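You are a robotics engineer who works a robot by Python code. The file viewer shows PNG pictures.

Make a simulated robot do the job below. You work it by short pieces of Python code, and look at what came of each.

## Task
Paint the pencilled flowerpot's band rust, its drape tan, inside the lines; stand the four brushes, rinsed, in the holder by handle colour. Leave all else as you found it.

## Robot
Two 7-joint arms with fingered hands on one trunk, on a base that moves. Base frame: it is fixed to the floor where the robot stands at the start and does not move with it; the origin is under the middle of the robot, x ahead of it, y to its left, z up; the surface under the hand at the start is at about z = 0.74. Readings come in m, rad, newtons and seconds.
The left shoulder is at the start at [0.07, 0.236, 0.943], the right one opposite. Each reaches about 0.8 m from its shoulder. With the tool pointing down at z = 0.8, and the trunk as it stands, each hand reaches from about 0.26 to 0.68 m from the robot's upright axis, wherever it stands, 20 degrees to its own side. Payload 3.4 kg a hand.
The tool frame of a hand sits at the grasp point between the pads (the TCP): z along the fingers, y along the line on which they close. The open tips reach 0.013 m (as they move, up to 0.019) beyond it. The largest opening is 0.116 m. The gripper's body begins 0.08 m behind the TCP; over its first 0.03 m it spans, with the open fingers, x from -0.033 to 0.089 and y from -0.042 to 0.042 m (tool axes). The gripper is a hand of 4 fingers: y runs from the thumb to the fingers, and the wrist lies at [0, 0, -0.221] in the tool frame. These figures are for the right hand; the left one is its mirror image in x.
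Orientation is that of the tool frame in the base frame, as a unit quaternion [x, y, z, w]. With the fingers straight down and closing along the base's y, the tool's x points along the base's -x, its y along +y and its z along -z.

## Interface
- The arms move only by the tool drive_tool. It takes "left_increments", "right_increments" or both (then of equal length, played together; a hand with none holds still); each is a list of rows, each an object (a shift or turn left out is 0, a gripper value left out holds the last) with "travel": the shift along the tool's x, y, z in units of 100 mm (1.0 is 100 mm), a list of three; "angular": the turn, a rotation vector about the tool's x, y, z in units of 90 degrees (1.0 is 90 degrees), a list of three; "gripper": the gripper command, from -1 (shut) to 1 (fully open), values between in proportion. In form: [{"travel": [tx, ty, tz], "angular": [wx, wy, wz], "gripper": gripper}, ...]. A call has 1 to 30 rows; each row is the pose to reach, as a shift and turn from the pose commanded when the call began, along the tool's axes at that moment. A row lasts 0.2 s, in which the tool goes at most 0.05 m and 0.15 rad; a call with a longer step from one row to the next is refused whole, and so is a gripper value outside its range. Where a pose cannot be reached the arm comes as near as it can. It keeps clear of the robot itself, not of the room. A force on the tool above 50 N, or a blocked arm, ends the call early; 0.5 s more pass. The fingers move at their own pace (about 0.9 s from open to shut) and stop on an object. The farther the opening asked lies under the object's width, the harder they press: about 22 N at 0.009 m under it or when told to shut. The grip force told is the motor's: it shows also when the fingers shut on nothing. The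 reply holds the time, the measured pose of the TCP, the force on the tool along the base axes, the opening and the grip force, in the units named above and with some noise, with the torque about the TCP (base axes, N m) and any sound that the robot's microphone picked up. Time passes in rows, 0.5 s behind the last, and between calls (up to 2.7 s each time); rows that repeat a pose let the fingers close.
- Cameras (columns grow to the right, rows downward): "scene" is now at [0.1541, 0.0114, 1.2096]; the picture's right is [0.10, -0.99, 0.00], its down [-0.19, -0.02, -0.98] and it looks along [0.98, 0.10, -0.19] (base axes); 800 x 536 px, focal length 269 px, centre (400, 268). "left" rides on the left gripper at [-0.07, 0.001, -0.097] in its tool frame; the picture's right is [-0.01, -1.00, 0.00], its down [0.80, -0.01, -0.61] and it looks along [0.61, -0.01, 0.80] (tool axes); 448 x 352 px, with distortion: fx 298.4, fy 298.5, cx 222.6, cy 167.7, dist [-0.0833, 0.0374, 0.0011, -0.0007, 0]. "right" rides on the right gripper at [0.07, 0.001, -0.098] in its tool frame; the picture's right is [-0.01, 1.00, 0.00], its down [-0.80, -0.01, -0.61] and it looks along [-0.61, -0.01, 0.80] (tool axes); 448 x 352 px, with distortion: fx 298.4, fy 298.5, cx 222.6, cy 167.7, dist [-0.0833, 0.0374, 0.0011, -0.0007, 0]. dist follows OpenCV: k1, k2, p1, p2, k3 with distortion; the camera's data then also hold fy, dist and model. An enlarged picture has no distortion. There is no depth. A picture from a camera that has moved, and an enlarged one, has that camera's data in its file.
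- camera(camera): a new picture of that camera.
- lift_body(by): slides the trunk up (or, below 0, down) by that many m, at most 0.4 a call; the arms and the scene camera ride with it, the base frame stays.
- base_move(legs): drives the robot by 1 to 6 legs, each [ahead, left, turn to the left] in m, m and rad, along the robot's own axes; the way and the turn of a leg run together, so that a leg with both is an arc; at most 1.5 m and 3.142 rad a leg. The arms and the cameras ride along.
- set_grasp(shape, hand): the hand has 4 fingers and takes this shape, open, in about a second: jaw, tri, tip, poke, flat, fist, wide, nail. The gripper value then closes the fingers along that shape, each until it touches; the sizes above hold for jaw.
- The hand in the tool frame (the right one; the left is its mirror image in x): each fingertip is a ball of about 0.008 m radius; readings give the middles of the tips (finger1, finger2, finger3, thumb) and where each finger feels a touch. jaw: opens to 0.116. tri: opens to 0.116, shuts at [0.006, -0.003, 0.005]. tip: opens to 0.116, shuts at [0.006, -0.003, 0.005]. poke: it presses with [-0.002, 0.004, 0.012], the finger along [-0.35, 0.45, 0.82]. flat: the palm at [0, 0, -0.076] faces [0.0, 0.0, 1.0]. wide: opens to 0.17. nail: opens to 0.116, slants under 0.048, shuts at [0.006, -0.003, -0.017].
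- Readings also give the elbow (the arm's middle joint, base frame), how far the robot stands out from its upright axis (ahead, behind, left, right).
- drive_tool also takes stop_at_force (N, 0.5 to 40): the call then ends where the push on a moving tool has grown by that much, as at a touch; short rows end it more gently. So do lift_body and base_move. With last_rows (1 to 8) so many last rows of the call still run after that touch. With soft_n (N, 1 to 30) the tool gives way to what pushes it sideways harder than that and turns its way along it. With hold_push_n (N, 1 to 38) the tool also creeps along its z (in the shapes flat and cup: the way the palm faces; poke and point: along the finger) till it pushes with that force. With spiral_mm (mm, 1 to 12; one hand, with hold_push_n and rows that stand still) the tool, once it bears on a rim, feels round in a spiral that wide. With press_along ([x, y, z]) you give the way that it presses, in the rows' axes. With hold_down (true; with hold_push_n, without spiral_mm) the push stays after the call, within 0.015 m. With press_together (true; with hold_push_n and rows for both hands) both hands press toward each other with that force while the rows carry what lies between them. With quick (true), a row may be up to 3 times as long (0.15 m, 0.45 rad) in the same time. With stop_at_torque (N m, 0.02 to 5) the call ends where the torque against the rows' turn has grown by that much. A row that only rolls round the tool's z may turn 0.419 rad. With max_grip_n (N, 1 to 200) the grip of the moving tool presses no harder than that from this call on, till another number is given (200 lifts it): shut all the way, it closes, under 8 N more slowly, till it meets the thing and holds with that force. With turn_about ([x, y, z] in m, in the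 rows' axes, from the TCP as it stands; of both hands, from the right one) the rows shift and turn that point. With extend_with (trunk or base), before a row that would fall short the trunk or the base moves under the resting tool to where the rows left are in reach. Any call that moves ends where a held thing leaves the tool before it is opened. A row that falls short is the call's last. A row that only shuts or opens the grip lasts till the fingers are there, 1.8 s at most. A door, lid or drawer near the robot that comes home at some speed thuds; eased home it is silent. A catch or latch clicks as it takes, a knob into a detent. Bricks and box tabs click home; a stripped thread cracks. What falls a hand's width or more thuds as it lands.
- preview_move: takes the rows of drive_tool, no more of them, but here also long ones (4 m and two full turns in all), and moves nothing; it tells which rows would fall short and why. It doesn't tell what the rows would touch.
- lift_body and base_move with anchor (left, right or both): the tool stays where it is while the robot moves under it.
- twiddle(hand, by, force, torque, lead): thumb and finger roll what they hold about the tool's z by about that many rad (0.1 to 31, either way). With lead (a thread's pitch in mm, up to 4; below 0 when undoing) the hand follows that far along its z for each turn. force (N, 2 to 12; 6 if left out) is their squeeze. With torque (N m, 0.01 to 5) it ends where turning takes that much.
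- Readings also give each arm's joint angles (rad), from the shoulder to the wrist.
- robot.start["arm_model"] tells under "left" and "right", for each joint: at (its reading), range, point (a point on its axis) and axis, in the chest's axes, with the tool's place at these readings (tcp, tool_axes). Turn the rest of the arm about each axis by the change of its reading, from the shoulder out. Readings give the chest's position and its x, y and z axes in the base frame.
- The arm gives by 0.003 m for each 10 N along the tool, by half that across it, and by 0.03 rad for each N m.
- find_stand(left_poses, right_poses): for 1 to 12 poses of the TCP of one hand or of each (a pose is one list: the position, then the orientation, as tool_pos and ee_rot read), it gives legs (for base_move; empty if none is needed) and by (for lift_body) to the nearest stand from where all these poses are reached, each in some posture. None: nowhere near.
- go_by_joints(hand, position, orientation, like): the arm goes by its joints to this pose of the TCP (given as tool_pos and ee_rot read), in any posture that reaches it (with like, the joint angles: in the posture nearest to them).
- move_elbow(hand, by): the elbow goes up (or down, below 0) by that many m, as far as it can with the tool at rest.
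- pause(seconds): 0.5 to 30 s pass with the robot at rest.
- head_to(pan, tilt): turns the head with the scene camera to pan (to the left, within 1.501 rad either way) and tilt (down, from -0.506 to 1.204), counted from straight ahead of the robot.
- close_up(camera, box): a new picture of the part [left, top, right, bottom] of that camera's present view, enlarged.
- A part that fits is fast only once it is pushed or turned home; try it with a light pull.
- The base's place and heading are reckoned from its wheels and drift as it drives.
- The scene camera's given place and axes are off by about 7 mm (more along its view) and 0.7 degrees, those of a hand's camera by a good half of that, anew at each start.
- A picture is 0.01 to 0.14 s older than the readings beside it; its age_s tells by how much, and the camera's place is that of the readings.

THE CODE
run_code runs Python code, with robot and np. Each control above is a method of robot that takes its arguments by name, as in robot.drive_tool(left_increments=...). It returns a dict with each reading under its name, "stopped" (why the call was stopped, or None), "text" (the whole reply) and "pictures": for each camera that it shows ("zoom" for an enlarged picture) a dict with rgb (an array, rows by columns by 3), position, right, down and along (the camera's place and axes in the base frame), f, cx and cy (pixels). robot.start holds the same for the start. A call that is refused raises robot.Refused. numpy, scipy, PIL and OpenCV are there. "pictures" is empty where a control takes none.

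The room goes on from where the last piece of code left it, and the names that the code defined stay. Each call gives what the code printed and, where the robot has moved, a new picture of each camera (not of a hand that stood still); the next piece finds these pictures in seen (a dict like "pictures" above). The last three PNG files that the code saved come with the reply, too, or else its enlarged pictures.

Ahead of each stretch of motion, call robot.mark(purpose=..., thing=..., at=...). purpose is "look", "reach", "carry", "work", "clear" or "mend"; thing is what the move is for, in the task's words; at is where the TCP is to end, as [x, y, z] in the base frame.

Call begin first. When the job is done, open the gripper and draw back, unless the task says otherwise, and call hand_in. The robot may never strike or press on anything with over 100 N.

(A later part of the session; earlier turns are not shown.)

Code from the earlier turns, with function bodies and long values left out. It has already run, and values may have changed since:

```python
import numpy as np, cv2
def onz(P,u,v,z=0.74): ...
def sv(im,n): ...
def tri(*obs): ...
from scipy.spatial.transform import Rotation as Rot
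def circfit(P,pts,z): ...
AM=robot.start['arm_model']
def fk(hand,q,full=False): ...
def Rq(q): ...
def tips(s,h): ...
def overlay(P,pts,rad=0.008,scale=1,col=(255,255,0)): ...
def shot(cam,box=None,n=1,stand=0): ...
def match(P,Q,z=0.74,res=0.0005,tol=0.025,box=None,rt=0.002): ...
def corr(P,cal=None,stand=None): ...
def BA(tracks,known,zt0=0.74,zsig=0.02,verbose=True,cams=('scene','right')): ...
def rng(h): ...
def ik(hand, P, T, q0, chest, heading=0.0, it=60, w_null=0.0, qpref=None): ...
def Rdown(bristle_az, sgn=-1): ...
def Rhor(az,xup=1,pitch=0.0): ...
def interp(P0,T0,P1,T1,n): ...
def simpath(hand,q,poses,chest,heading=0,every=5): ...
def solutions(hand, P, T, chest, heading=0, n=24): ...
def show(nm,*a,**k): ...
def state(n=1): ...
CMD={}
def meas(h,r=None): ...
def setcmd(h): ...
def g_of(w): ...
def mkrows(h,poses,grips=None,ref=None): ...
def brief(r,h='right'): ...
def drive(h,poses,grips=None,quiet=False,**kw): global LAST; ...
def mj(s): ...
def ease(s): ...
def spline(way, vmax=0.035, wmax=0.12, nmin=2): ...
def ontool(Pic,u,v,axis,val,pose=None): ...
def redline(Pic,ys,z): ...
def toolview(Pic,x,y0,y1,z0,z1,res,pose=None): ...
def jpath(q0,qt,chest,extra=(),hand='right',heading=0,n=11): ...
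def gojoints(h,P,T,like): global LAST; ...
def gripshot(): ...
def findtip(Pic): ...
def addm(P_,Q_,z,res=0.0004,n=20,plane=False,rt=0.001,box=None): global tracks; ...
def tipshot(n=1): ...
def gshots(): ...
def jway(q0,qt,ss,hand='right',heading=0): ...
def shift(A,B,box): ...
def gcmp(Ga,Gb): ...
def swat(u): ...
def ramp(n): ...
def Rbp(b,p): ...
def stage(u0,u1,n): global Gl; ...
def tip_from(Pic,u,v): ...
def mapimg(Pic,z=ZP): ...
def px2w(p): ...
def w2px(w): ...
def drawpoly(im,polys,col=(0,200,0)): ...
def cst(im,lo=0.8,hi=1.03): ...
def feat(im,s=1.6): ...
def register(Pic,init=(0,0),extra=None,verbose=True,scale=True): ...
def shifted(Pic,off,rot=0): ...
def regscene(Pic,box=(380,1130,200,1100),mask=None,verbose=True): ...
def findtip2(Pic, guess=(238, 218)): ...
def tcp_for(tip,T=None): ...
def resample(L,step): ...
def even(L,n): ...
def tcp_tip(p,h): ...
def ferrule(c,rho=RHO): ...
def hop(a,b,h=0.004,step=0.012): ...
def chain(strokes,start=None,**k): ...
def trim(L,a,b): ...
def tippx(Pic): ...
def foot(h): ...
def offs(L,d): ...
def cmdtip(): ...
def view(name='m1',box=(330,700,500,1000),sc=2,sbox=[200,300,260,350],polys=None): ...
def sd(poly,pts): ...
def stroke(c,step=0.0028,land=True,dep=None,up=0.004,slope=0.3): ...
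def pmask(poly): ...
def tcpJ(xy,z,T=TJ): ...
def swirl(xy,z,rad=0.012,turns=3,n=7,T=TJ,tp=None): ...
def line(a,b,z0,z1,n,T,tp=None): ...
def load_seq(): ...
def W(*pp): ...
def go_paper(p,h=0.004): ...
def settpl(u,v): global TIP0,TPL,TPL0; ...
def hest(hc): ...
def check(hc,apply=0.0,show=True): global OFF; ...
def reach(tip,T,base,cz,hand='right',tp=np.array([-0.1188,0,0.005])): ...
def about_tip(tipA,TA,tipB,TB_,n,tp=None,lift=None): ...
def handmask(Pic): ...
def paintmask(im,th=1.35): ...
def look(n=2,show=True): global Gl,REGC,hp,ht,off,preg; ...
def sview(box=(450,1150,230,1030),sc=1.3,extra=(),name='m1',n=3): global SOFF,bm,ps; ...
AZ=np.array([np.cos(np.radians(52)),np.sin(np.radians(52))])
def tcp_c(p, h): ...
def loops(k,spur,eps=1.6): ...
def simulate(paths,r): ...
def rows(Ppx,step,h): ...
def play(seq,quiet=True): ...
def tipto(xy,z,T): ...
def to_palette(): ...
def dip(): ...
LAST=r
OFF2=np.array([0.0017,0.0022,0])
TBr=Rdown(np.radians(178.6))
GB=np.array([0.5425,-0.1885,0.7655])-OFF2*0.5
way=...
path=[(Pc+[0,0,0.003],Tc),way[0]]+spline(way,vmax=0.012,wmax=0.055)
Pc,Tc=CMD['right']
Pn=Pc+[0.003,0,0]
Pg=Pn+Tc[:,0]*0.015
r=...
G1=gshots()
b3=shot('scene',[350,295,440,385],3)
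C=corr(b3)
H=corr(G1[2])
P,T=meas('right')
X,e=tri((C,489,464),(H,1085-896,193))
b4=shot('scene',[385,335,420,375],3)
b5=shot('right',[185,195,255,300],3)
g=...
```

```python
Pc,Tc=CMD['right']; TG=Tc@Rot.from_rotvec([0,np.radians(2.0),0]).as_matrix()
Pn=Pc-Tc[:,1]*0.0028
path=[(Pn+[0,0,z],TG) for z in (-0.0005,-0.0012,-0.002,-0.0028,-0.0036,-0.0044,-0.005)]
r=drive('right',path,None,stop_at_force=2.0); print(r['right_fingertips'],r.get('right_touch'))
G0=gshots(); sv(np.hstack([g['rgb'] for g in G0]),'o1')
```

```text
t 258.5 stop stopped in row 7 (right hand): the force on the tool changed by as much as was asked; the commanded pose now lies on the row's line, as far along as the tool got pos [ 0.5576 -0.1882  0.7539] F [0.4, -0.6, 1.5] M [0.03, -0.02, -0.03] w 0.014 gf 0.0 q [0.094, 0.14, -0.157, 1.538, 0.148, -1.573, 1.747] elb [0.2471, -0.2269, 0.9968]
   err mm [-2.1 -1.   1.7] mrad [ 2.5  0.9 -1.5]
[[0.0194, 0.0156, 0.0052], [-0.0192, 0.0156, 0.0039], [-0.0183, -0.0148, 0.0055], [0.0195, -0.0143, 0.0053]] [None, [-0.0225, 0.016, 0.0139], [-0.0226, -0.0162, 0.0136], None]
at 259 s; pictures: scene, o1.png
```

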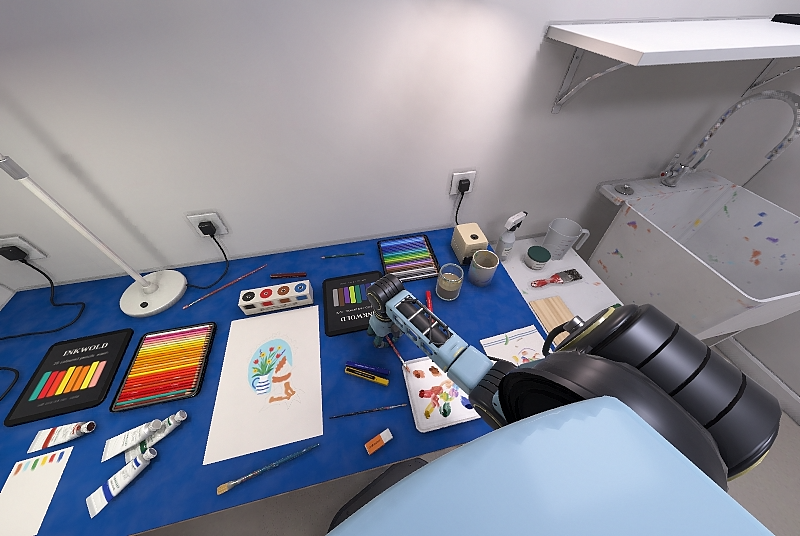

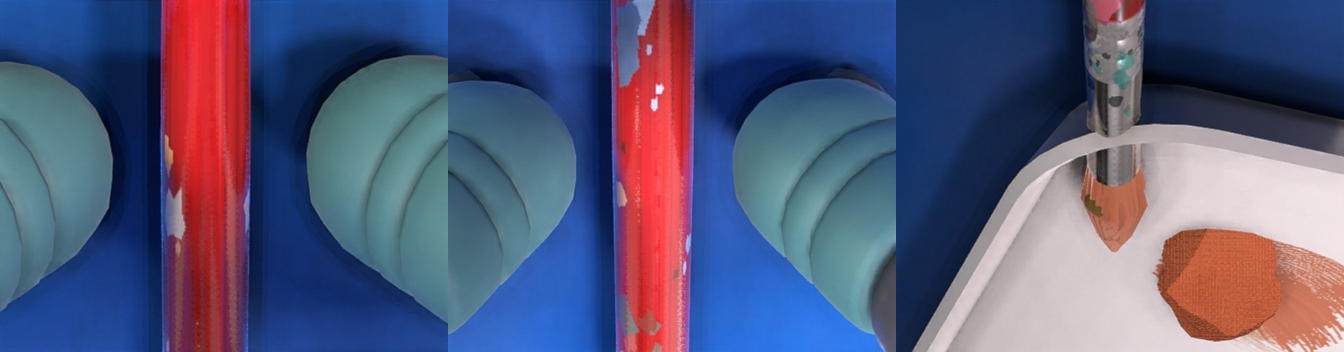

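```python
Pc,Tc=CMD['right']; Pn=Pc+[0,0,0.0003]
r=drive('right',[(Pn,Tc)]*3,-1,max_grip_n=3)
def gripq(n=4,h='right'):
    r=LAST; ft=np.array(r[h+'_fingertips']); tc=r.get(h+'_touch')
    if tc is None: print('no touch'); return
    print('w',r[h+'_gripper_width'],'z offsets mm',[None if t is None else round((t[2]-f[2])*1000,1) for t,f in zip(tc,ft)],'tips y',(ft[:,1]*1000).round(1))
gripq(); G1=gshots(); sv(np.hstack([g['rgb'] for g in G1]),'o1')
```

```text
t 259.9 stop None pos [ 0.5578 -0.1883  0.7542] F [0.6, 0.4, 0.2] M [0.02, 0.0, -0.03] w 0.0036 gf 3.3 q [0.094, 0.14, -0.157, 1.538, 0.148, -1.573, 1.747] elb [0.2453, -0.2276, 0.9932]
   err mm [ 0.2 -0.1  0. ] mrad [ 0.  0. -2.]
w 0.0036 z offsets mm [np.float64(0.2), np.float64(1.0), np.float64(2.1), np.float64(0.4)] tips y [ 10.3   9.7 -10.2 -10.1]
at 260 s; pictures: scene, right, o1.png
```

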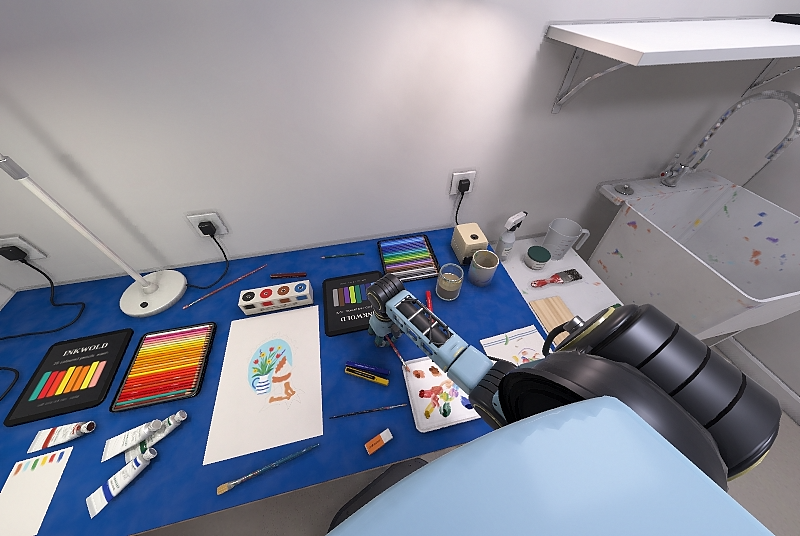

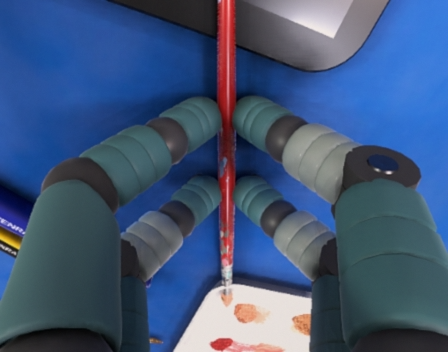

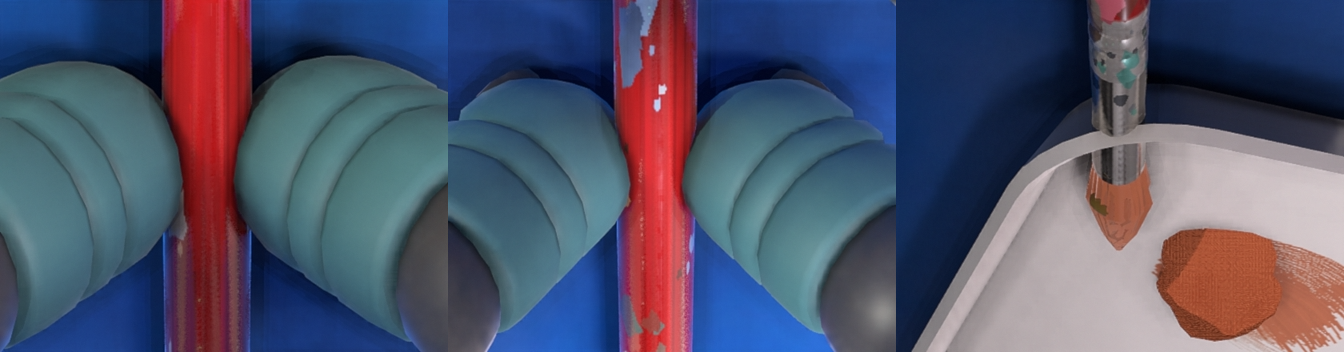

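```python
Pc,Tc=CMD['right']
robot.mark(purpose='carry',thing='red brush to the water jar, to rinse',at=[0.585,-0.445,0.985])
r=drive('right',[(Pc+[0,0,z],Tc) for z in (0.0015,0.005,0.011,0.018,0.024)]); gripq()
G1=gshots(); sv(np.hstack([g['rgb'] for g in G1]),'o1')
c=robot.camera(camera='right'); print([k for k in c]); print(c.get('right_touch'))
```

```text
t 261.5 stop None pos [ 0.558  -0.1868  0.7775] F [0.5, -0.6, -1.6] M [-0.03, -0.01, 0.0] w 0.0036 gf 2.9 q [0.089, 0.141, -0.152, 1.621, 0.15, -1.649, 1.752] elb [0.2457, -0.2319, 0.9931]
   err mm [ 0.4  1.4 -0.7] mrad [-2. -2. -0.]
w 0.0036 z offsets mm [np.float64(0.0), np.float64(0.4), np.float64(-0.3), np.float64(-0.6)] tips y [  9.    9.7 -10.2 -10.1]
['stopped', 'text', 'taken', 'pictures']
None
at 262 s; pictures: scene, right, o1.png
```

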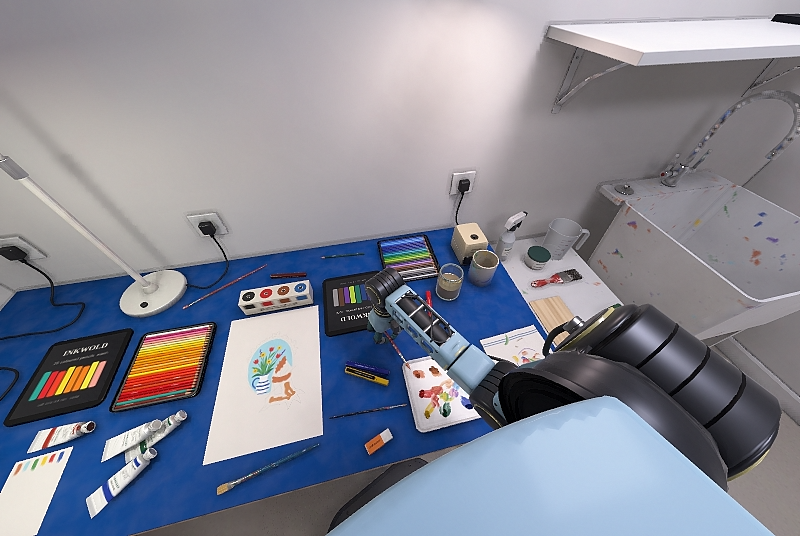

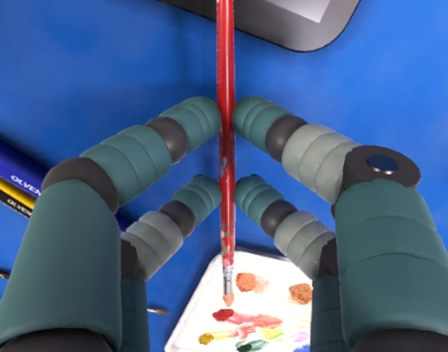

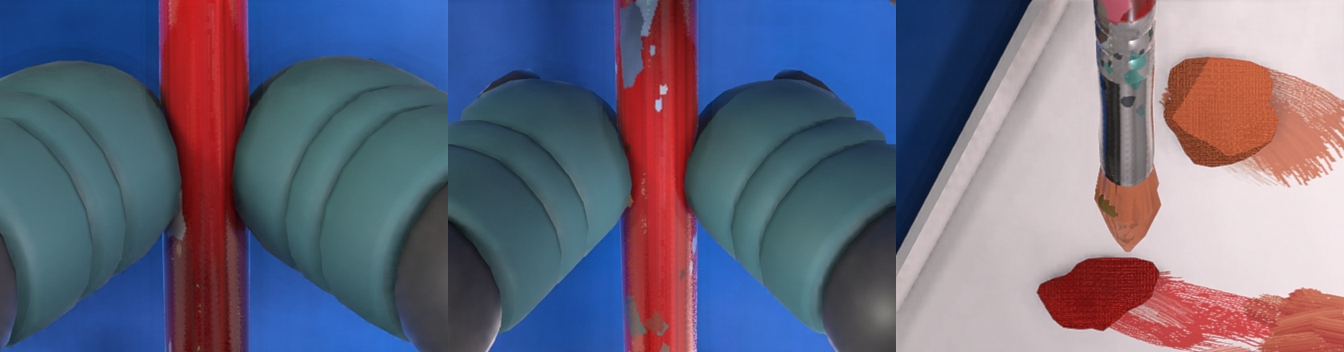

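```python
tipT=np.array([-0.1185,0.0,0.003]); TJ=Rhor(np.radians(8)); JAR=np.array([0.5875,-0.4445])-OFF2[:2]*0.3
def tcpJ(xy,z,T=None):
    T=TJ if T is None else T
    return np.r_[xy,z]-T@tipT
def slow(h,path,**kw):
    for i in range(0,len(path),30):
        r=drive(h,path[i:i+30],quiet=i+30<len(path),**kw)
        if r['stopped']: print('STOPPED',r['stopped']); break
    return r
way=[CMD['right'],(np.array([0.562,-0.22,0.86]),Rbp(np.radians(181),np.radians(30))),(np.array([0.575,-0.31,0.95]),Rbp(np.radians(185),np.radians(62))),(tcpJ(JAR,0.864),TJ)]
path=spline(way,vmax=0.022,wmax=0.058); print(len(path))
pv=robot.preview_move(right_increments=mkrows('right',path[:30]))['text']; print(pv[:100])
r=slow('right',path); gripq(); G1=gshots(); sv(np.hstack([g['rgb'] for g in G1]),'o1'); sj=shot('scene',[420,230,490,305],2); sv(sj['rgb'],'s2')
```

```text
29
every row is in reach
right fingertips at the last pose, as now bent (base frame): [[0.59, -0.452, 1
t 268.6 stop None pos [ 0.5844 -0.4455  0.9831] F [-0.2, 0.0, 0.5] M [-0.02, -0.03, -0.06] w 0.0035 gf 3.2 q [-0.908, 1.159, 0.23, 1.676, 0.953, 0.67, 1.737] elb [0.1307, -0.4507, 1.1769]
   err mm [0.4 0.1 0.6] mrad [-2.6 -3.  -0.8]
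w 0.0035 z offsets mm [np.float64(-0.3), np.float64(0.4), np.float64(0.4), np.float64(-0.1)] tips y [  9.    9.7 -10.2 -10.1]
at 269 s; pictures: scene, right, o1.png, s2.png
```

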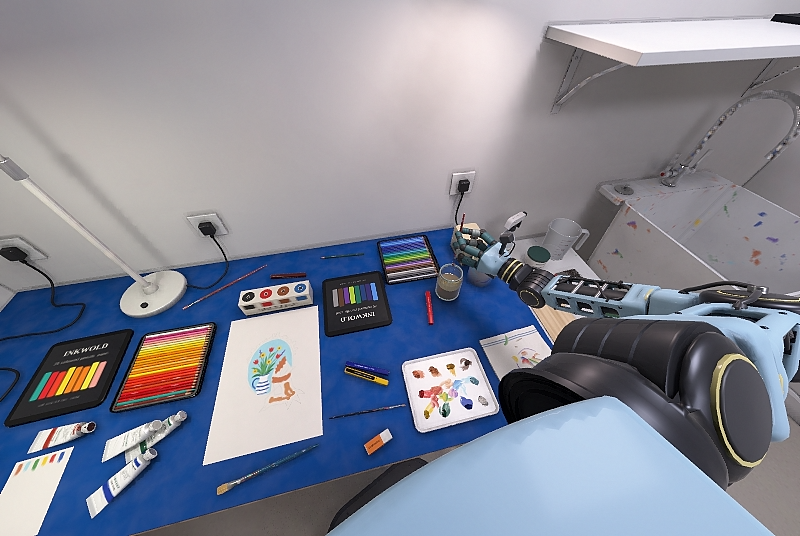

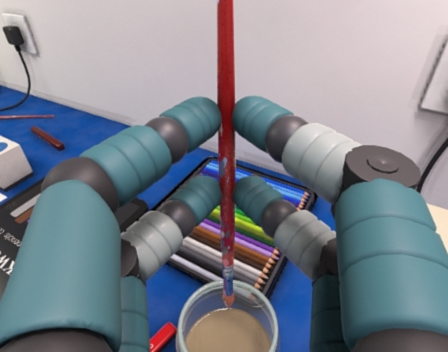

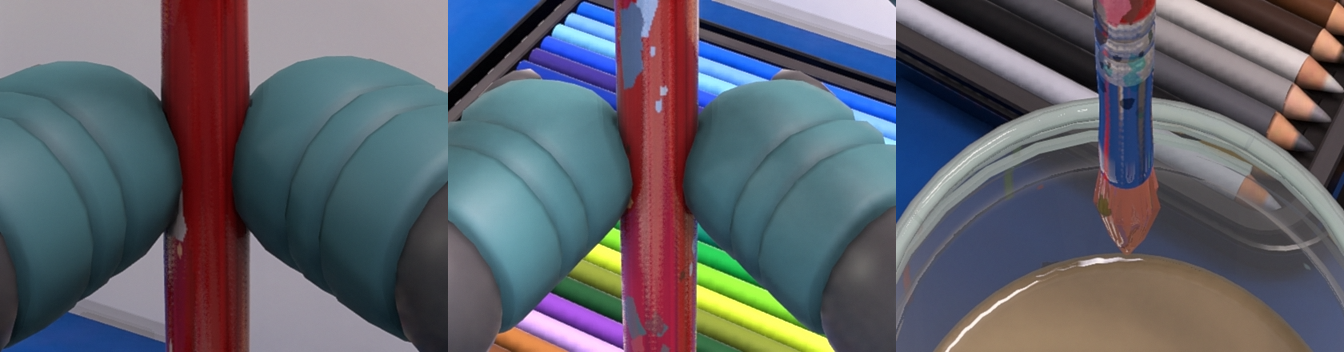

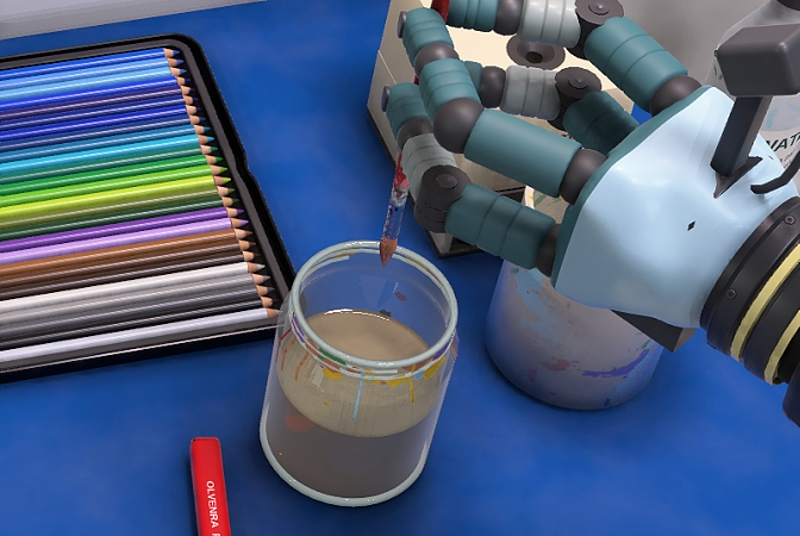

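```python
def chestpose():
    return np.array(LAST['chest position']),np.array(LAST['chest axes']).T
def simik(h,q,path,chest=None,wts=None,sub=4,pull=0.0,qref=None):
    cp,cR=chest or chestpose(); q=np.array(q,float); lim=rng(h); out=[]; w=np.ones(7) if wts is None else np.array(wts,float)
    p0,t0=fk(h,q)[:2]; prev=(cR@p0+cp,cR@t0)
    for P,T in path:
        for k in range(1,sub+1):
            Pk=prev[0]+(P-prev[0])*k/sub; Tk=prev[1]@Rot.from_rotvec(Rot.from_matrix(prev[1].T@T).as_rotvec()*k/sub).as_matrix()
            for it in range(3):
                p,t,pts,axs=fk(h,q,True); J=np.array([np.r_[np.cross(axs[i],p-pts[i]),0.3*np.array(axs[i])] for i in range(7)]).T
                e=np.r_[cR.T@(Pk-cp)-p,0.3*Rot.from_matrix(cR.T@Tk@t.T).as_rotvec()]
                Jw=J/w; dq=Jw.T@np.linalg.solve(Jw@Jw.T+1e-5*np.eye(6),e)/w
                if pull and it==0:
                    N=np.eye(7)-np.linalg.pinv(J)@J; dq+=pull*N@(qref-q)
                q=np.clip(q+dq,lim[:,0]+0.03,lim[:,1]-0.03)
        prev=(P,T); p,t,pts,_=fk(h,q,True); out.append((q.copy(),cR@pts[3]+cp,np.linalg.norm(cR@p+cp-P)))
    return out
o=simik('right',[0.089,0.141,-0.152,1.621,0.15,-1.649,1.752],path)
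for q,e,er in o[::3]+o[-1:]: print(q.round(2),e.round(2),round(er,4))
```

```text
[ 0.09  0.14 -0.15  1.63  0.15 -1.64  1.75] [ 0.24 -0.23  0.99] 0.0
[-0.03  0.18 -0.13  1.83  0.14 -1.57  1.75] [ 0.21 -0.24  0.99] 0.0
[-0.15  0.22 -0.09  2.    0.14 -1.45  1.73] [ 0.18 -0.25  0.99] 0.0
[-0.28  0.25 -0.02  2.14  0.17 -1.29  1.7 ] [ 0.15 -0.26  1.  ] 0.0
[-0.39  0.29  0.08  2.23  0.26 -1.11  1.65] [ 0.12 -0.28  1.01] 0.0
[-0.5   0.34  0.21  2.27  0.41 -0.89  1.57] [ 0.1  -0.29  1.02] 0.0
[-0.6   0.42  0.32  2.23  0.63 -0.61  1.45] [ 0.08 -0.32  1.04] 0.0
[-0.74  0.63  0.37  2.11  0.96 -0.23  1.32] [ 0.07 -0.37  1.09] 0.0
[-0.97  1.06  0.34  1.91  1.08  0.36  1.51] [ 0.1  -0.44  1.17] 0.0
[-0.92  1.18  0.23  1.69  1.    0.66  1.71] [ 0.13 -0.45  1.18] 0.0
[-0.91  1.19  0.21  1.67  0.99  0.68  1.72] [ 0.13 -0.45  1.18] 0.0
at 269 s; pictures: none, as the robot has not moved
```

```python
C=corr(sj); rimc=onz(C,373,303,0.84); tp3,e=tri((C,384,267),(corr(G1[2]),232,255)); print(rimc,tp3,e)
JAR=JAR+np.clip((rimc-tp3)[:2],-0.004,0.004)
def swirl(xy,z,rad=0.012,turns=3,n=7,T=None,tp=None):
    T=TJ if T is None else T; tp=tipT if tp is None else tp; N=turns*n; out=[]
    for i in range(1,N+1):
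        a=2*np.pi*i/n; r_=rad*min(1,i/3,(N-i)/2); out.append((np.r_[xy+r_*np.array([np.cos(a),np.sin(a)]),z]-T@tp,T))
    return out
dn=spline([CMD['right'],(tcpJ(JAR,0.767),TJ)],vmax=0.02); up=spline([dn[-1],(tcpJ(JAR,0.858),TJ)],vmax=0.02)
robot.mark(purpose='work',thing='rinse the red brush in the jar',at=tcpJ(JAR,0.767).tolist())
r=slow('right',dn+swirl(JAR,0.767,turns=4,n=8,rad=0.013)+up); gripq()
G1=gshots(); sv(np.hstack([g['rgb'] for g in G1]),'o1'); sj=shot('scene',[440,245,470,275],3); sv(sj['rgb'],'s2')
```

```text
[ 0.58931824 -0.44364801  0.84      ] [ 0.5885 -0.4464  0.8602] [0.0018, 0.0018]
t 278.7 stop None pos [ 0.5855 -0.4401  0.9767] F [0.1, 0.5, 0.5] M [0.0, 0.03, 0.02] w 0.0035 gf 2.8 q [-0.871, 1.166, 0.18, 1.669, 0.974, 0.677, 1.71] elb [0.1292, -0.4478, 1.1765]
   err mm [0.7 2.7 0.2] mrad [-1.3 -1.5 -2.4]
w 0.0035 z offsets mm [np.float64(-0.3), np.float64(0.7), np.float64(0.7), np.float64(0.6)] tips y [  9.    9.7 -10.2 -10.1]
at 279 s; pictures: scene, right, o1.png, s2.png
```

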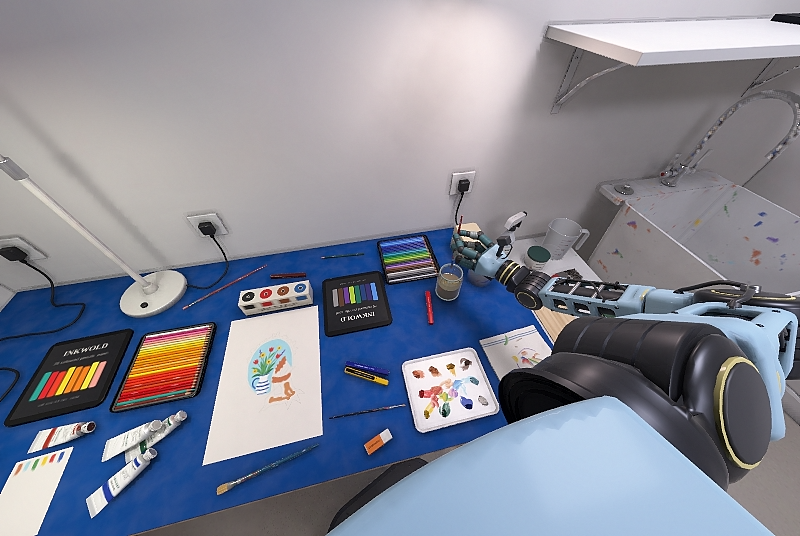

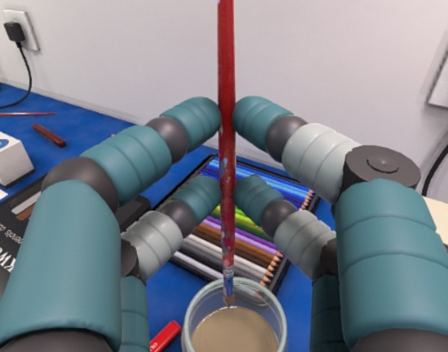

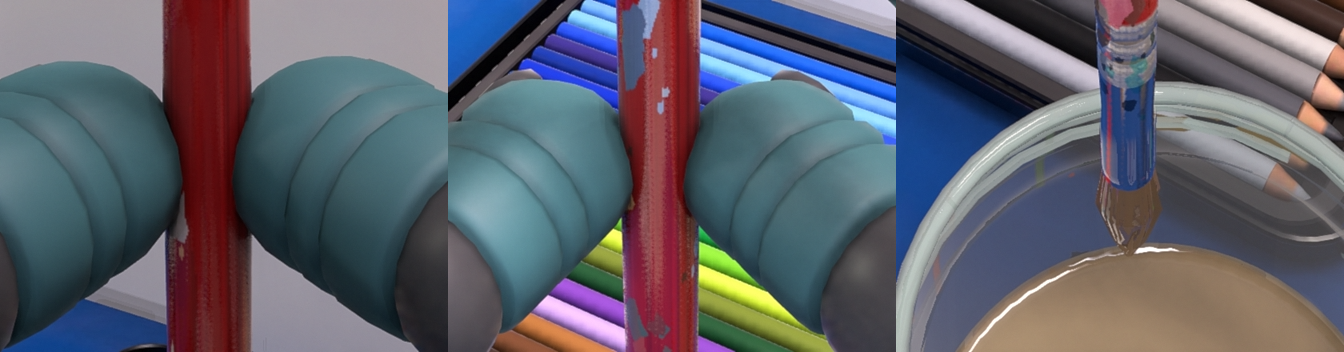

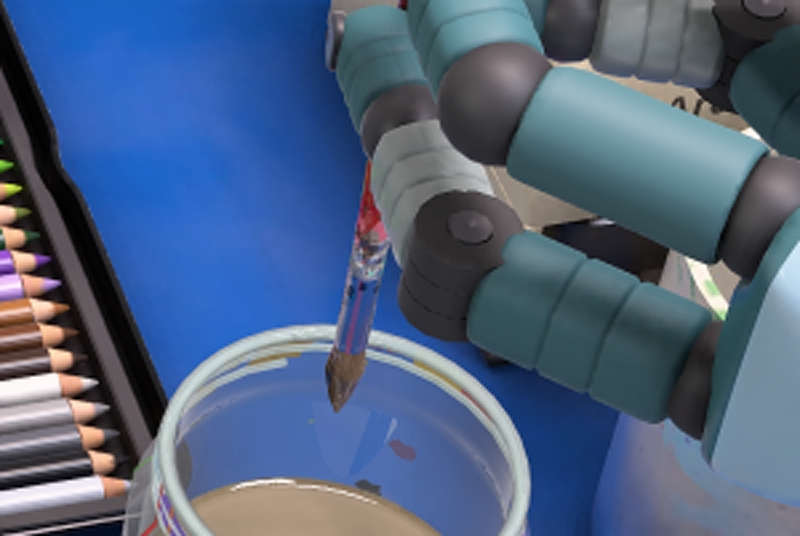

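```python
def RH(az,p): return Rhor(np.radians(az),1,np.radians(p))
def tw(xy,z,T): return (np.r_[xy,z]-np.r_[OFF2[:2]*0.5,0]-T@tipT,T)
def report(o,nm=''):
    Q=np.array([x[0] for x in o]); print(nm,len(o),'max step',np.abs(np.diff(Q,axis=0)).max(0).round(2),'end',Q[-1].round(2),o[-1][1].round(2),'err %.4f'%max(x[2] for x in o)); return Q[-1]
q0=LAST['right_joint angles']
for azt,pt in ((0,38),(15,38),(30,38),(15,50),(30,50),(0,55),(40,30)):
    p1=spline([CMD['right'],tw([0.52,-0.445],0.86,RH(8+(azt-8)*0.25,pt*0.25)),tw([0.40,-0.445],0.80,RH(8+(azt-8)*0.8,pt*0.8)),tw([0.345,-0.445],0.752,RH(azt,pt))],vmax=0.022,wmax=0.05)
    q1=report(simik('right',q0,p1),'towel %d %d'%(azt,pt))
    p2=spline([p1[-1],tw([0.385,-0.35],0.775,RH((azt+52)/2,(pt+38)/2)),tw([0.403,-0.243],0.752,RH(52,38))],vmax=0.022,wmax=0.05)
    q2=report(simik('right',q1,p2),'   pal')
    p3=spline([p2[-1],tw([0.47,-0.11],0.78,RH(52,38)),tw([0.58,0.11],0.745,RH(52,38))],vmax=0.025,wmax=0.05)
    q3=report(simik('right',q2,p3),'   drape')
```

```text
towel 0 38 17 max step [0.11 0.1  0.13 0.07 0.18 0.11 0.15] end [-1.12  0.74  0.56  1.96 -0.53  0.1   2.97] [ 0.03 -0.39  1.16] err 0.1043
   pal 21 max step [0.12 0.09 0.18 0.07 0.06 0.01 0.  ] end [-0.8   1.32 -0.18  2.09 -0.75  0.14  2.97] [ 0.16 -0.46  1.19] err 0.1855
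   drape 18 max step [0.67 0.1  0.66 0.11 0.24 0.1  0.19] end [ 0.97  0.23 -1.74  1.35  0.25 -0.43  2.53] [ 0.41 -0.23  1.1 ] err 0.0000
towel 15 38 17 max step [0.12 0.1  0.13 0.05 0.24 0.09 0.2 ] end [-1.12  0.76  0.57  1.86 -0.73  0.38  2.97] [ 0.03 -0.4   1.16] err 0.0736
   pal 15 max step [0.15 0.1  0.17 0.05 0.07 0.03 0.  ] end [-0.8   1.32 -0.18  2.09 -0.75  0.14  2.97] [ 0.16 -0.46  1.19] err 0.1460
   drape 18 max step [0.67 0.1  0.66 0.11 0.24 0.1  0.19] end [ 0.97  0.23 -1.74  1.35  0.25 -0.43  2.53] [ 0.41 -0.23  1.1 ] err 0.0000
towel 30 38 18 max step [0.11 0.09 0.13 0.04 0.25 0.07 0.21] end [-1.12  0.75  0.57  1.75 -0.88  0.69  2.97] [ 0.03 -0.4   1.16] err 0.0303
   pal 13 max step [0.15 0.09 0.17 0.07 0.06 0.06 0.  ] end [-0.8   1.32 -0.18  2.09 -0.75  0.14  2.97] [ 0.16 -0.46  1.19] err 0.0889
   drape 18 max step [0.67 0.1  0.66 0.11 0.24 0.1  0.19] end [ 0.97  0.23 -1.74  1.35  0.25 -0.43  2.53] [ 0.41 -0.23  1.1 ] err 0.0000
towel 15 50 20 max step [1.3  1.05 3.07 0.59 2.36 1.69 0.5 ] end [ 0.95 -0.11  2.06  1.89  2.83  1.81  2.4 ] [ 0.41 -0.19  1.09] err 0.5023
   pal 16 max step [0.06 0.04 0.06 0.04 0.06 0.03 0.09] end [ 1.33 -0.37  2.45  2.09  2.49  1.85  1.68] [ 0.44 -0.12  1.18] err 0.0128
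   drape 18 max step [0.09 0.   0.06 0.09 0.09 0.06 0.02] end [ 2.31 -0.37  2.54  2.48  2.83  1.16  1.7 ] [ 0.4  -0.11  1.42] err 0.5691
towel 30 50 22 max step [1.99 1.68 5.07 2.42 1.49 2.31 4.12] end [ 1.61  2.54 -2.54  2.48 -1.12  0.33 -2.97] [-0.02 -0.37  1.23] err 0.6109
   pal 13 max step [0.05 0.03 0.   0.05 0.03 0.03 0.02] end [ 1.96  1.92 -2.54  2.21 -0.97  0.2  -2.97] [ 0.13 -0.46  1.21] err 0.1813
   drape 18 max step [2.66 0.7  2.32 0.11 1.15 0.35 0.88] end [ 0.25 -0.04 -0.71  1.35 -2.76  0.69 -1.9 ] [ 0.28 -0.17  1.  ] err 0.2452
towel 0 55 22 max step [1.58 0.98 0.78 0.38 3.12 1.8  0.75] end [ 0.47 -0.32  1.61  1.94 -2.83  1.62  2.97] [ 0.31 -0.14  1.02] err 0.3254
   pal 22 max step [0.06 0.02 0.06 0.03 0.05 0.03 0.  ] end [-0.31 -0.37  0.75  2.09 -2.33  1.72  2.97] [ 0.13 -0.12  1.01] err 0.0786
   drape 18 max step [0.05 0.   0.08 0.09 0.06 0.06 0.  ] end [ 0.01 -0.37  0.09  1.47 -2.83  1.01  2.97] [ 0.22 -0.1   1.01] err 0.1639
towel 40 30 18 max step [0.11 0.09 0.13 0.03 0.24 0.05 0.19] end [-1.11  0.81  0.53  1.57 -0.62  0.95  2.67] [ 0.04 -0.41  1.16] err 0.0241
   pal 13 max step [0.13 0.1  0.17 0.08 0.07 0.11 0.07] end [-0.8   1.32 -0.18  2.09 -0.75  0.14  2.97] [ 0.16 -0.46  1.19] err 0.0252
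   drape 18 max step [0.67 0.1  0.66 0.11 0.24 0.1  0.19] end [ 0.97  0.23 -1.74  1.35  0.25 -0.43  2.53] [ 0.41 -0.23  1.1 ] err 0.0000
at 279 s; pictures: none, as the robot has not moved
```

```python
import time
def fastfk(h):
    m=AM[h]; A=np.array(m['axis'],float); A/=np.linalg.norm(A,axis=1)[:,None]; Pp=np.array(m['point'],float); at=np.array(m['at']); tcp=np.array(m['tcp']); ta=np.array(m['tool_axes']).T
    K=np.array([[[0,-a[2],a[1]],[a[2],0,-a[0]],[-a[1],a[0],0]] for a in A]); K2=K@K
    def f(q):
        d=q-at; Rs=np.eye(3)+np.sin(d)[:,None,None]*K+(1-np.cos(d))[:,None,None]*K2
        R=np.eye(3); t=np.zeros(3); pts=np.empty((7,3)); axs=np.empty((7,3))
        for i in range(7):
            pts[i]=R@Pp[i]+t; axs[i]=R@A[i]; R=R@Rs[i]; t=pts[i]-R@Pp[i]
        return R@tcp+t,R@ta,pts,axs
    return f
FF={h:fastfk(h) for h in ('left','right')}
def rv(M): 
    v=np.array([M[2,1]-M[1,2],M[0,2]-M[2,0],M[1,0]-M[0,1]])/2; s=np.linalg.norm(v); return v if s<1e-9 else v/s*np.arctan2(s,(np.trace(M)-1)/2)
def simik(h,q,path,chest=None,its=4):
    cp,cR=chest or chestpose(); q=np.array(q,float); lim=rng(h); out=[]; f=FF[h]
    for P,T in path:
        Pc=cR.T@(P-cp); Tc=cR.T@T
        for it in range(its+1):
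            p,t,pts,axs=f(q); J=np.vstack([np.cross(axs,p-pts).T,0.3*axs.T]); e=np.r_[Pc-p,0.3*rv(Tc@t.T)]/max(1,its-it)
            q=np.clip(q+J.T@np.linalg.solve(J@J.T+1e-5*np.eye(6),e),lim[:,0]+0.03,lim[:,1]-0.03)
        p,t,pts,_=f(q); out.append((q.copy(),cR@pts[3]+cp,np.linalg.norm(np.r_[p-Pc,0.3*rv(Tc@t.T)])))
    return out
res=[]; t0=time.time()
for az1 in (-15,-5,5):
  for p1_ in (40,52):
    for x1,z1 in ((0.50,0.86),(0.44,0.82)):
      for y1 in (-0.445,-0.40):
        for azt,pt in ((15,55),(30,45)):
            p1=spline([CMD['right'],tw([x1,y1],z1,RH(az1,p1_)),tw([0.352,-0.44],0.752,RH(azt,pt))],vmax=0.022,wmax=0.05)
            o=simik('right',q0,p1); Q=np.array([q0]+[x[0] for x in o]); res.append((round(np.abs(np.diff(Q,axis=0)).max()+10*max(x[2] for x in o),3),az1,p1_,x1,y1,azt,pt,len(p1),Q[-1].round(2),o[-1][1].round(2)))
for x in sorted(res,key=lambda x:x[0])[:10]: print(*x)
print(time.time()-t0)
```

```text
0.116 -15 52 0.44 -0.445 15 55 33 [-1.07  0.89  0.48  1.9   1.34 -0.51  1.03] [ 0.06 -0.42  1.16]
0.128 -15 52 0.5 -0.445 15 55 33 [-1.04  0.85  0.48  1.9   1.32 -0.55  1.01] [ 0.06 -0.41  1.15]
0.129 -5 40 0.44 -0.4 15 55 26 [-1.06  0.87  0.48  1.9   1.33 -0.53  1.02] [ 0.06 -0.42  1.16]
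0.131 -5 52 0.44 -0.4 15 55 28 [-1.05  0.87  0.48  1.9   1.33 -0.53  1.02] [ 0.06 -0.41  1.16]
0.132 -15 40 0.44 -0.445 15 55 30 [-1.05  0.86  0.48  1.9   1.32 -0.54  1.01] [ 0.06 -0.41  1.15]
0.134 -15 52 0.44 -0.445 30 45 38 [-1.    0.67  0.58  1.82  1.79 -0.75  0.24] [ 0.03 -0.38  1.13]
0.136 -15 52 0.5 -0.445 30 45 38 [-0.98  0.64  0.59  1.82  1.75 -0.79  0.25] [ 0.03 -0.37  1.12]
0.137 -5 52 0.5 -0.4 15 55 31 [-1.01  0.82  0.49  1.9   1.3  -0.58  0.99] [ 0.05 -0.41  1.15]
0.137 5 52 0.5 -0.4 15 55 31 [-1.12  0.95  0.48  1.9   1.36 -0.45  1.06] [ 0.07 -0.43  1.17]
0.146 -15 52 0.44 -0.4 30 45 38 [-0.96  0.62  0.59  1.82  1.73 -0.81  0.25] [ 0.03 -0.37  1.12]
1.7543609142303467
at 279 s; pictures: none, as the robot has not moved
```

```python
TBl=RH(15,55); TW=RH(52,38)
p1=spline([CMD['right'],tw([0.53,-0.432],0.856,RH(3,15)),tw([0.44,-0.40],0.815,RH(-5,40)),tw([0.335,-0.432],0.750,TBl)],vmax=0.022,wmax=0.05)
bl=[tw(xy,z,TBl) for xy,z in (([0.338,-0.431],0.745),([0.343,-0.430],0.7415),([0.349,-0.428],0.7408),([0.355,-0.4265],0.7408),([0.361,-0.425],0.7408),([0.367,-0.4235],0.7408),([0.371,-0.422],0.7425))]
p2=spline([bl[-1],tw([0.376,-0.41],0.758,RH(19,53)),tw([0.388,-0.33],0.772,RH(36,46)),tw([0.4015,-0.2445],0.757,TW)],vmax=0.02,wmax=0.05)
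for P,T in p1[:14:2]:
    t=P+T@tipT; print(round(np.linalg.norm(t[:2]-JAR),3),round(t[2],3),end=' | ')
q1=report(simik('right',q0,p1+bl),'towel'); q2=report(simik('right',q1,p2),'pal')
p3=spline([p2[-1],tw([0.47,-0.11],0.78,TW),tw([0.58,0.11],0.745,TW)],vmax=0.025,wmax=0.05); q3=report(simik('right',q2,p3),'drape')
pv=robot.preview_move(right_increments=mkrows('right',p1[:30]))['text']; print(pv[:100])
```

```text
0.003 0.858 | 0.021 0.857 | 0.043 0.857 | 0.064 0.856 | 0.085 0.851 | 0.105 0.841 | 0.125 0.83 | towel 33 max step [0.07 0.08 0.09 0.06 0.08 0.12 0.09] end [-0.96  0.91  0.37  1.89  1.2  -0.51  1.16] [ 0.08 -0.42  1.15] err 0.0112
pal 17 max step [0.04 0.01 0.05 0.03 0.04 0.01 0.07] end [-0.88  0.91  0.1   2.11  1.63 -0.49  0.36] [ 0.08 -0.41  1.13] err 0.0000
drape 19 max step [0.1  0.08 0.08 0.11 0.18 0.07 0.18] end [ 0.21 -0.09 -0.64  1.35  0.37 -0.72  1.16] [ 0.27 -0.15  1.  ] err 0.0000
every row is in reach
right fingertips at the last pose, as now bent (base frame): [[0.447, -0.411,
at 279 s; pictures: scene
```

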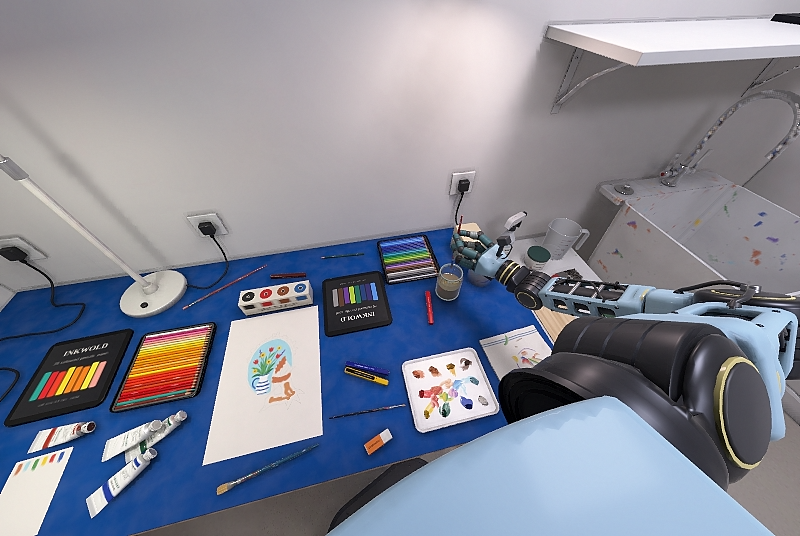

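```python
robot.mark(purpose='carry',thing='red brush to the towel, to blot',at=p1[-1][0].tolist())
r=slow('right',p1); gripq(); G1=gshots(); sv(np.hstack([g['rgb'] for g in G1]),'o1'); sj=shot('scene',[470,315,550,385],2); sv(sj['rgb'],'s2')
```

```text
t 284.5 stop None pos [ 0.4266 -0.406   0.8215] F [0.2, 0.0, 0.6] M [-0.02, -0.01, 0.0] w 0.0035 gf 3.5 q [-0.935, 0.574, 0.55, 1.953, 1.208, -0.752, 0.876] elb [0.0307, -0.3566, 1.1124]
   err mm [0.4 2.4 1.1] mrad [-2.1  0.2 -1.8]
w 0.0035 z offsets mm [np.float64(-0.3), np.float64(0.5), np.float64(0.9), np.float64(-0.1)] tips y [  9.    9.7 -10.2 -10.1]
at 285 s; pictures: scene, right, o1.png, s2.png
```

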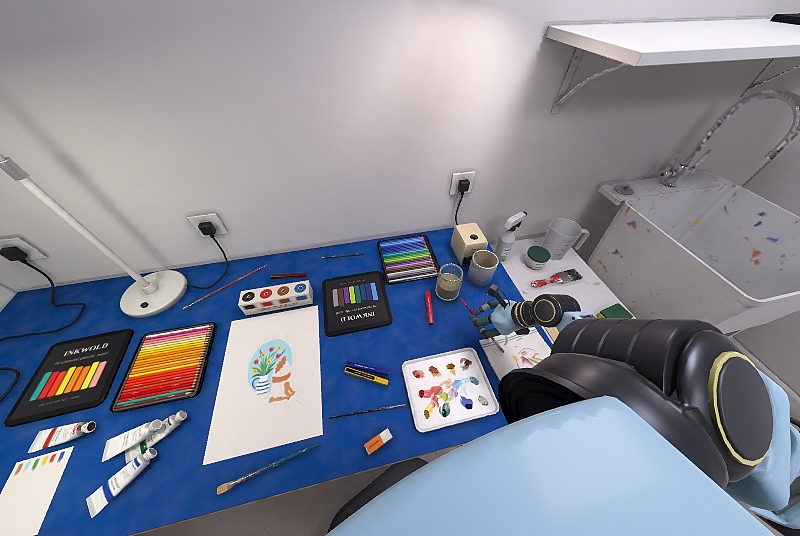

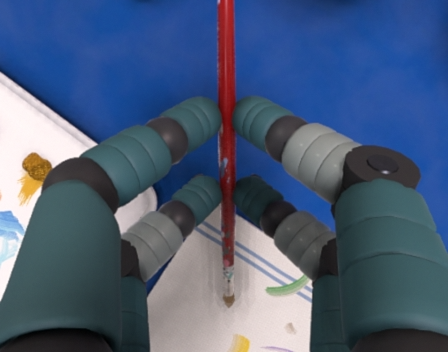

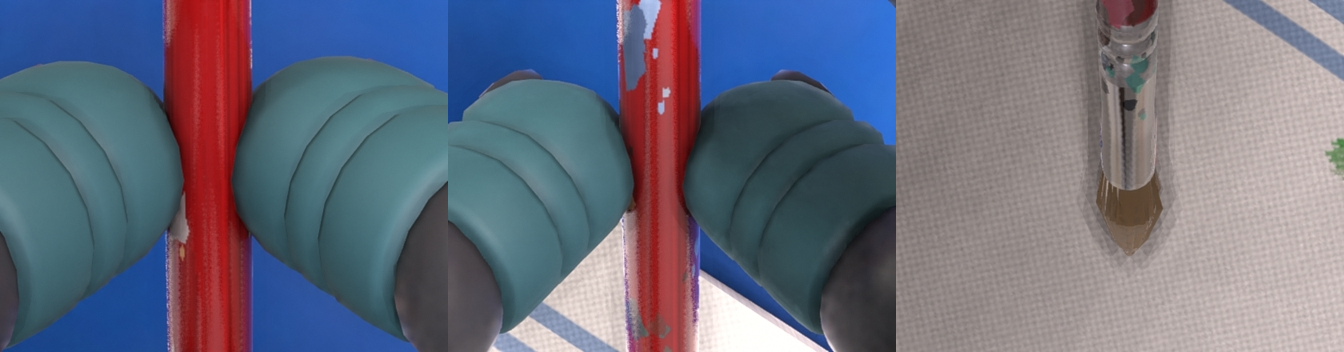

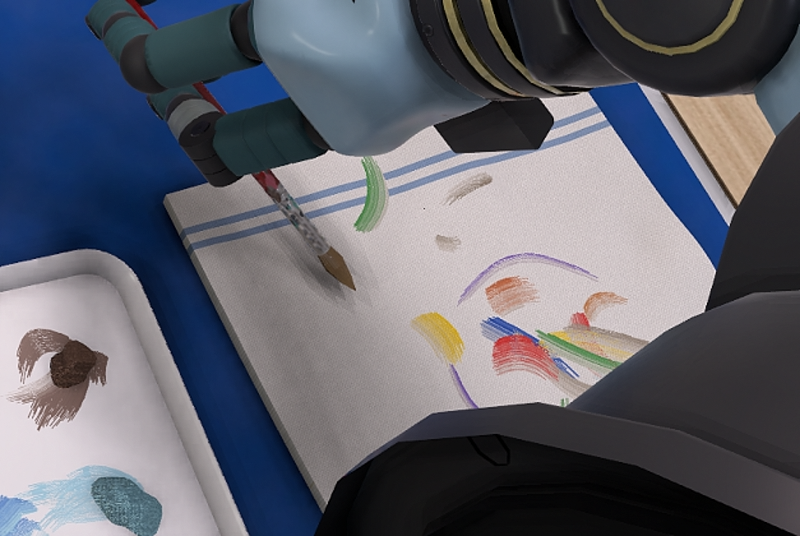

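```python
bl=[tw(xy,z,TBl) for xy,z in (([0.337,-0.4315],0.7455),([0.341,-0.4305],0.742),([0.346,-0.429],0.7410),([0.351,-0.428],0.7410),([0.356,-0.4265],0.7410),([0.361,-0.425],0.7410),([0.366,-0.4235],0.7410))]
robot.mark(purpose='work',thing='blot the red brush on the towel',at=bl[-1][0].tolist())
r=drive('right',bl); hb=tipshot(2)
TP=RH(52,46); TAN=np.array([0.4055,-0.2395])
p2=spline([bl[-1],tw([0.371,-0.418],0.755,RH(17,54)),tw([0.386,-0.33],0.772,RH(36,50)),tw(TAN-AZ*0.004,0.756,TP)],vmax=0.02,wmax=0.05)
robot.mark(purpose='carry',thing='red brush to the tan paint',at=p2[-1][0].tolist())
r=slow('right',p2); gripq(); G1=gshots(); sv(np.hstack([g['rgb'] for g in G1]+[hb['rgb']]),'o1'); sj=shot('scene',[405,345,465,395],3); sv(sj['rgb'],'s2')
```

```text
t 286.4 stop None pos [ 0.4565 -0.3982  0.8107] F [-0.1, 0.3, 0.1] M [-0.03, 0.02, -0.03] w 0.0028 gf 3.3 q [-0.812, 0.609, 0.457, 1.899, 1.124, -0.759, 0.955] elb [0.0544, -0.3632, 1.0943]
   err mm [-0.7  1.7 -0.7] mrad [-1.5  0.3 -3.7]
t 289.9 stop stopped in row 16 (right hand): the held thing left the tool; the commanded pose is now the measured one pos [ 0.4554 -0.193   0.8434] F [-0.8, 0.5, -0.1] M [0.01, -0.02, 0.01] w 0.0028 gf 2.8 q [-0.763, 0.682, 0.138, 2.162, 1.164, -0.784, 0.686] elb [0.068, -0.3708, 1.0893]
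   err mm [  2.  -14.8   2.9] mrad [-10.2   7.4 -44.1]
STOPPED stopped in row 16 (right hand): the held thing left the tool; the commanded pose is now the measured one
w 0.0028 z offsets mm [None, np.float64(1.3), np.float64(-0.5), None] tips y [  5.1   9.7 -10.2  -6.6]
at 290 s; pictures: scene, right, o1.png, s2.png
```

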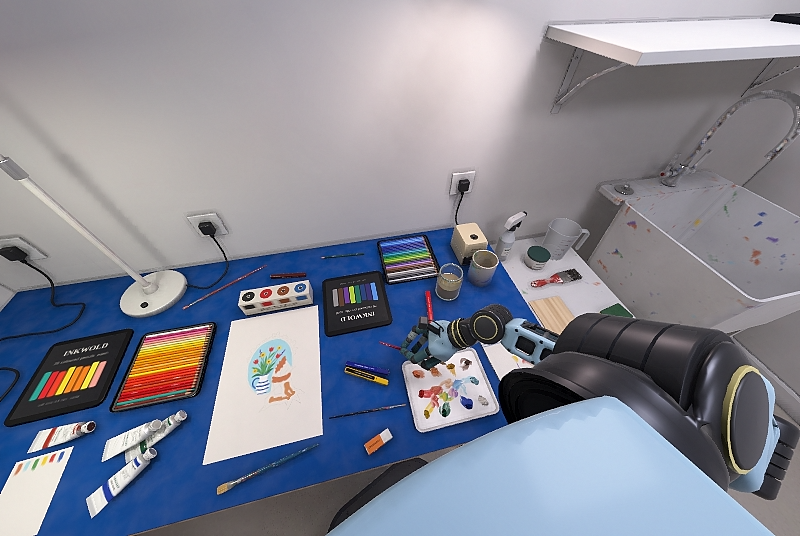

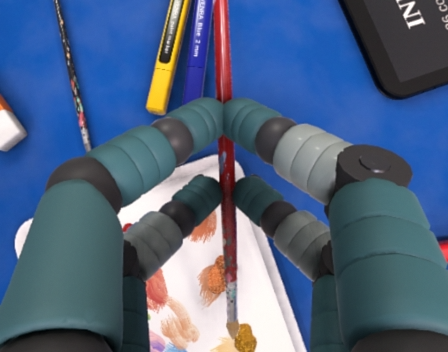

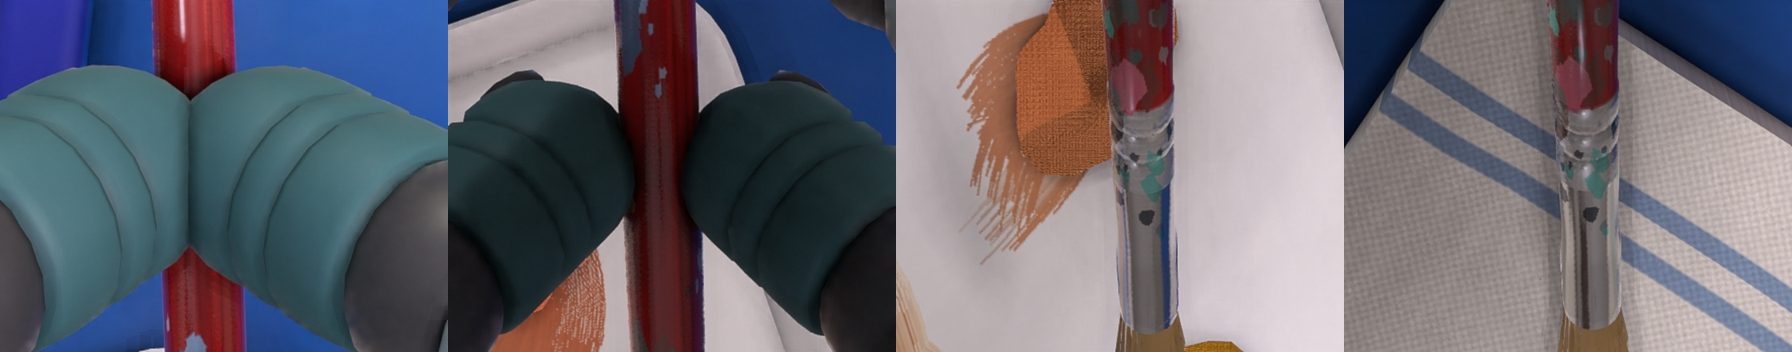

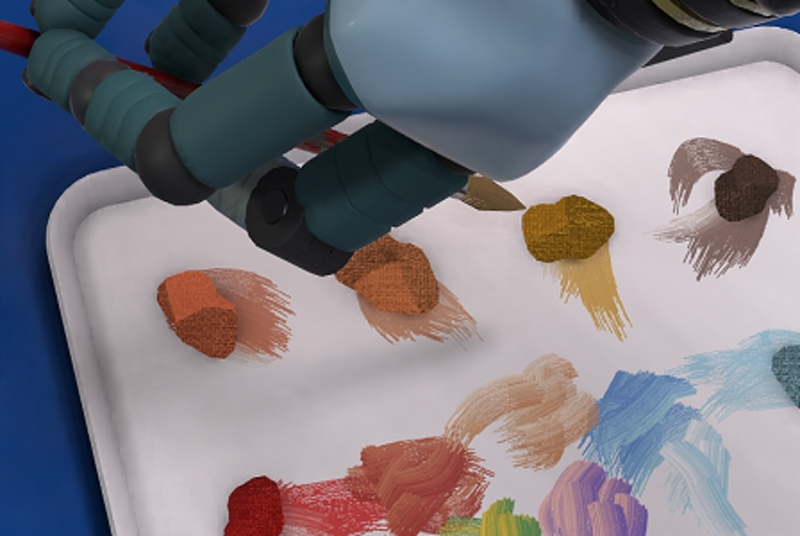

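```python
hb=shot('right',[193,289,273,352],2); P,T=meas('right')
sv(cv2.resize(hb['rgb'],None,fx=2,fy=2),'o1')
piv=np.array([-0.019,0,0.005])
sC=shot('scene',[375,335,415,362],2); sv(sC['rgb'],'s2')
print(T.T@(tri((corr(sj),525,208),(corr(shot('right')),233.5,338))[0]-P))
```

```text
[-0.11389138  0.00202035 -0.01906415]
at 290 s; pictures: o1.png, s2.png
```

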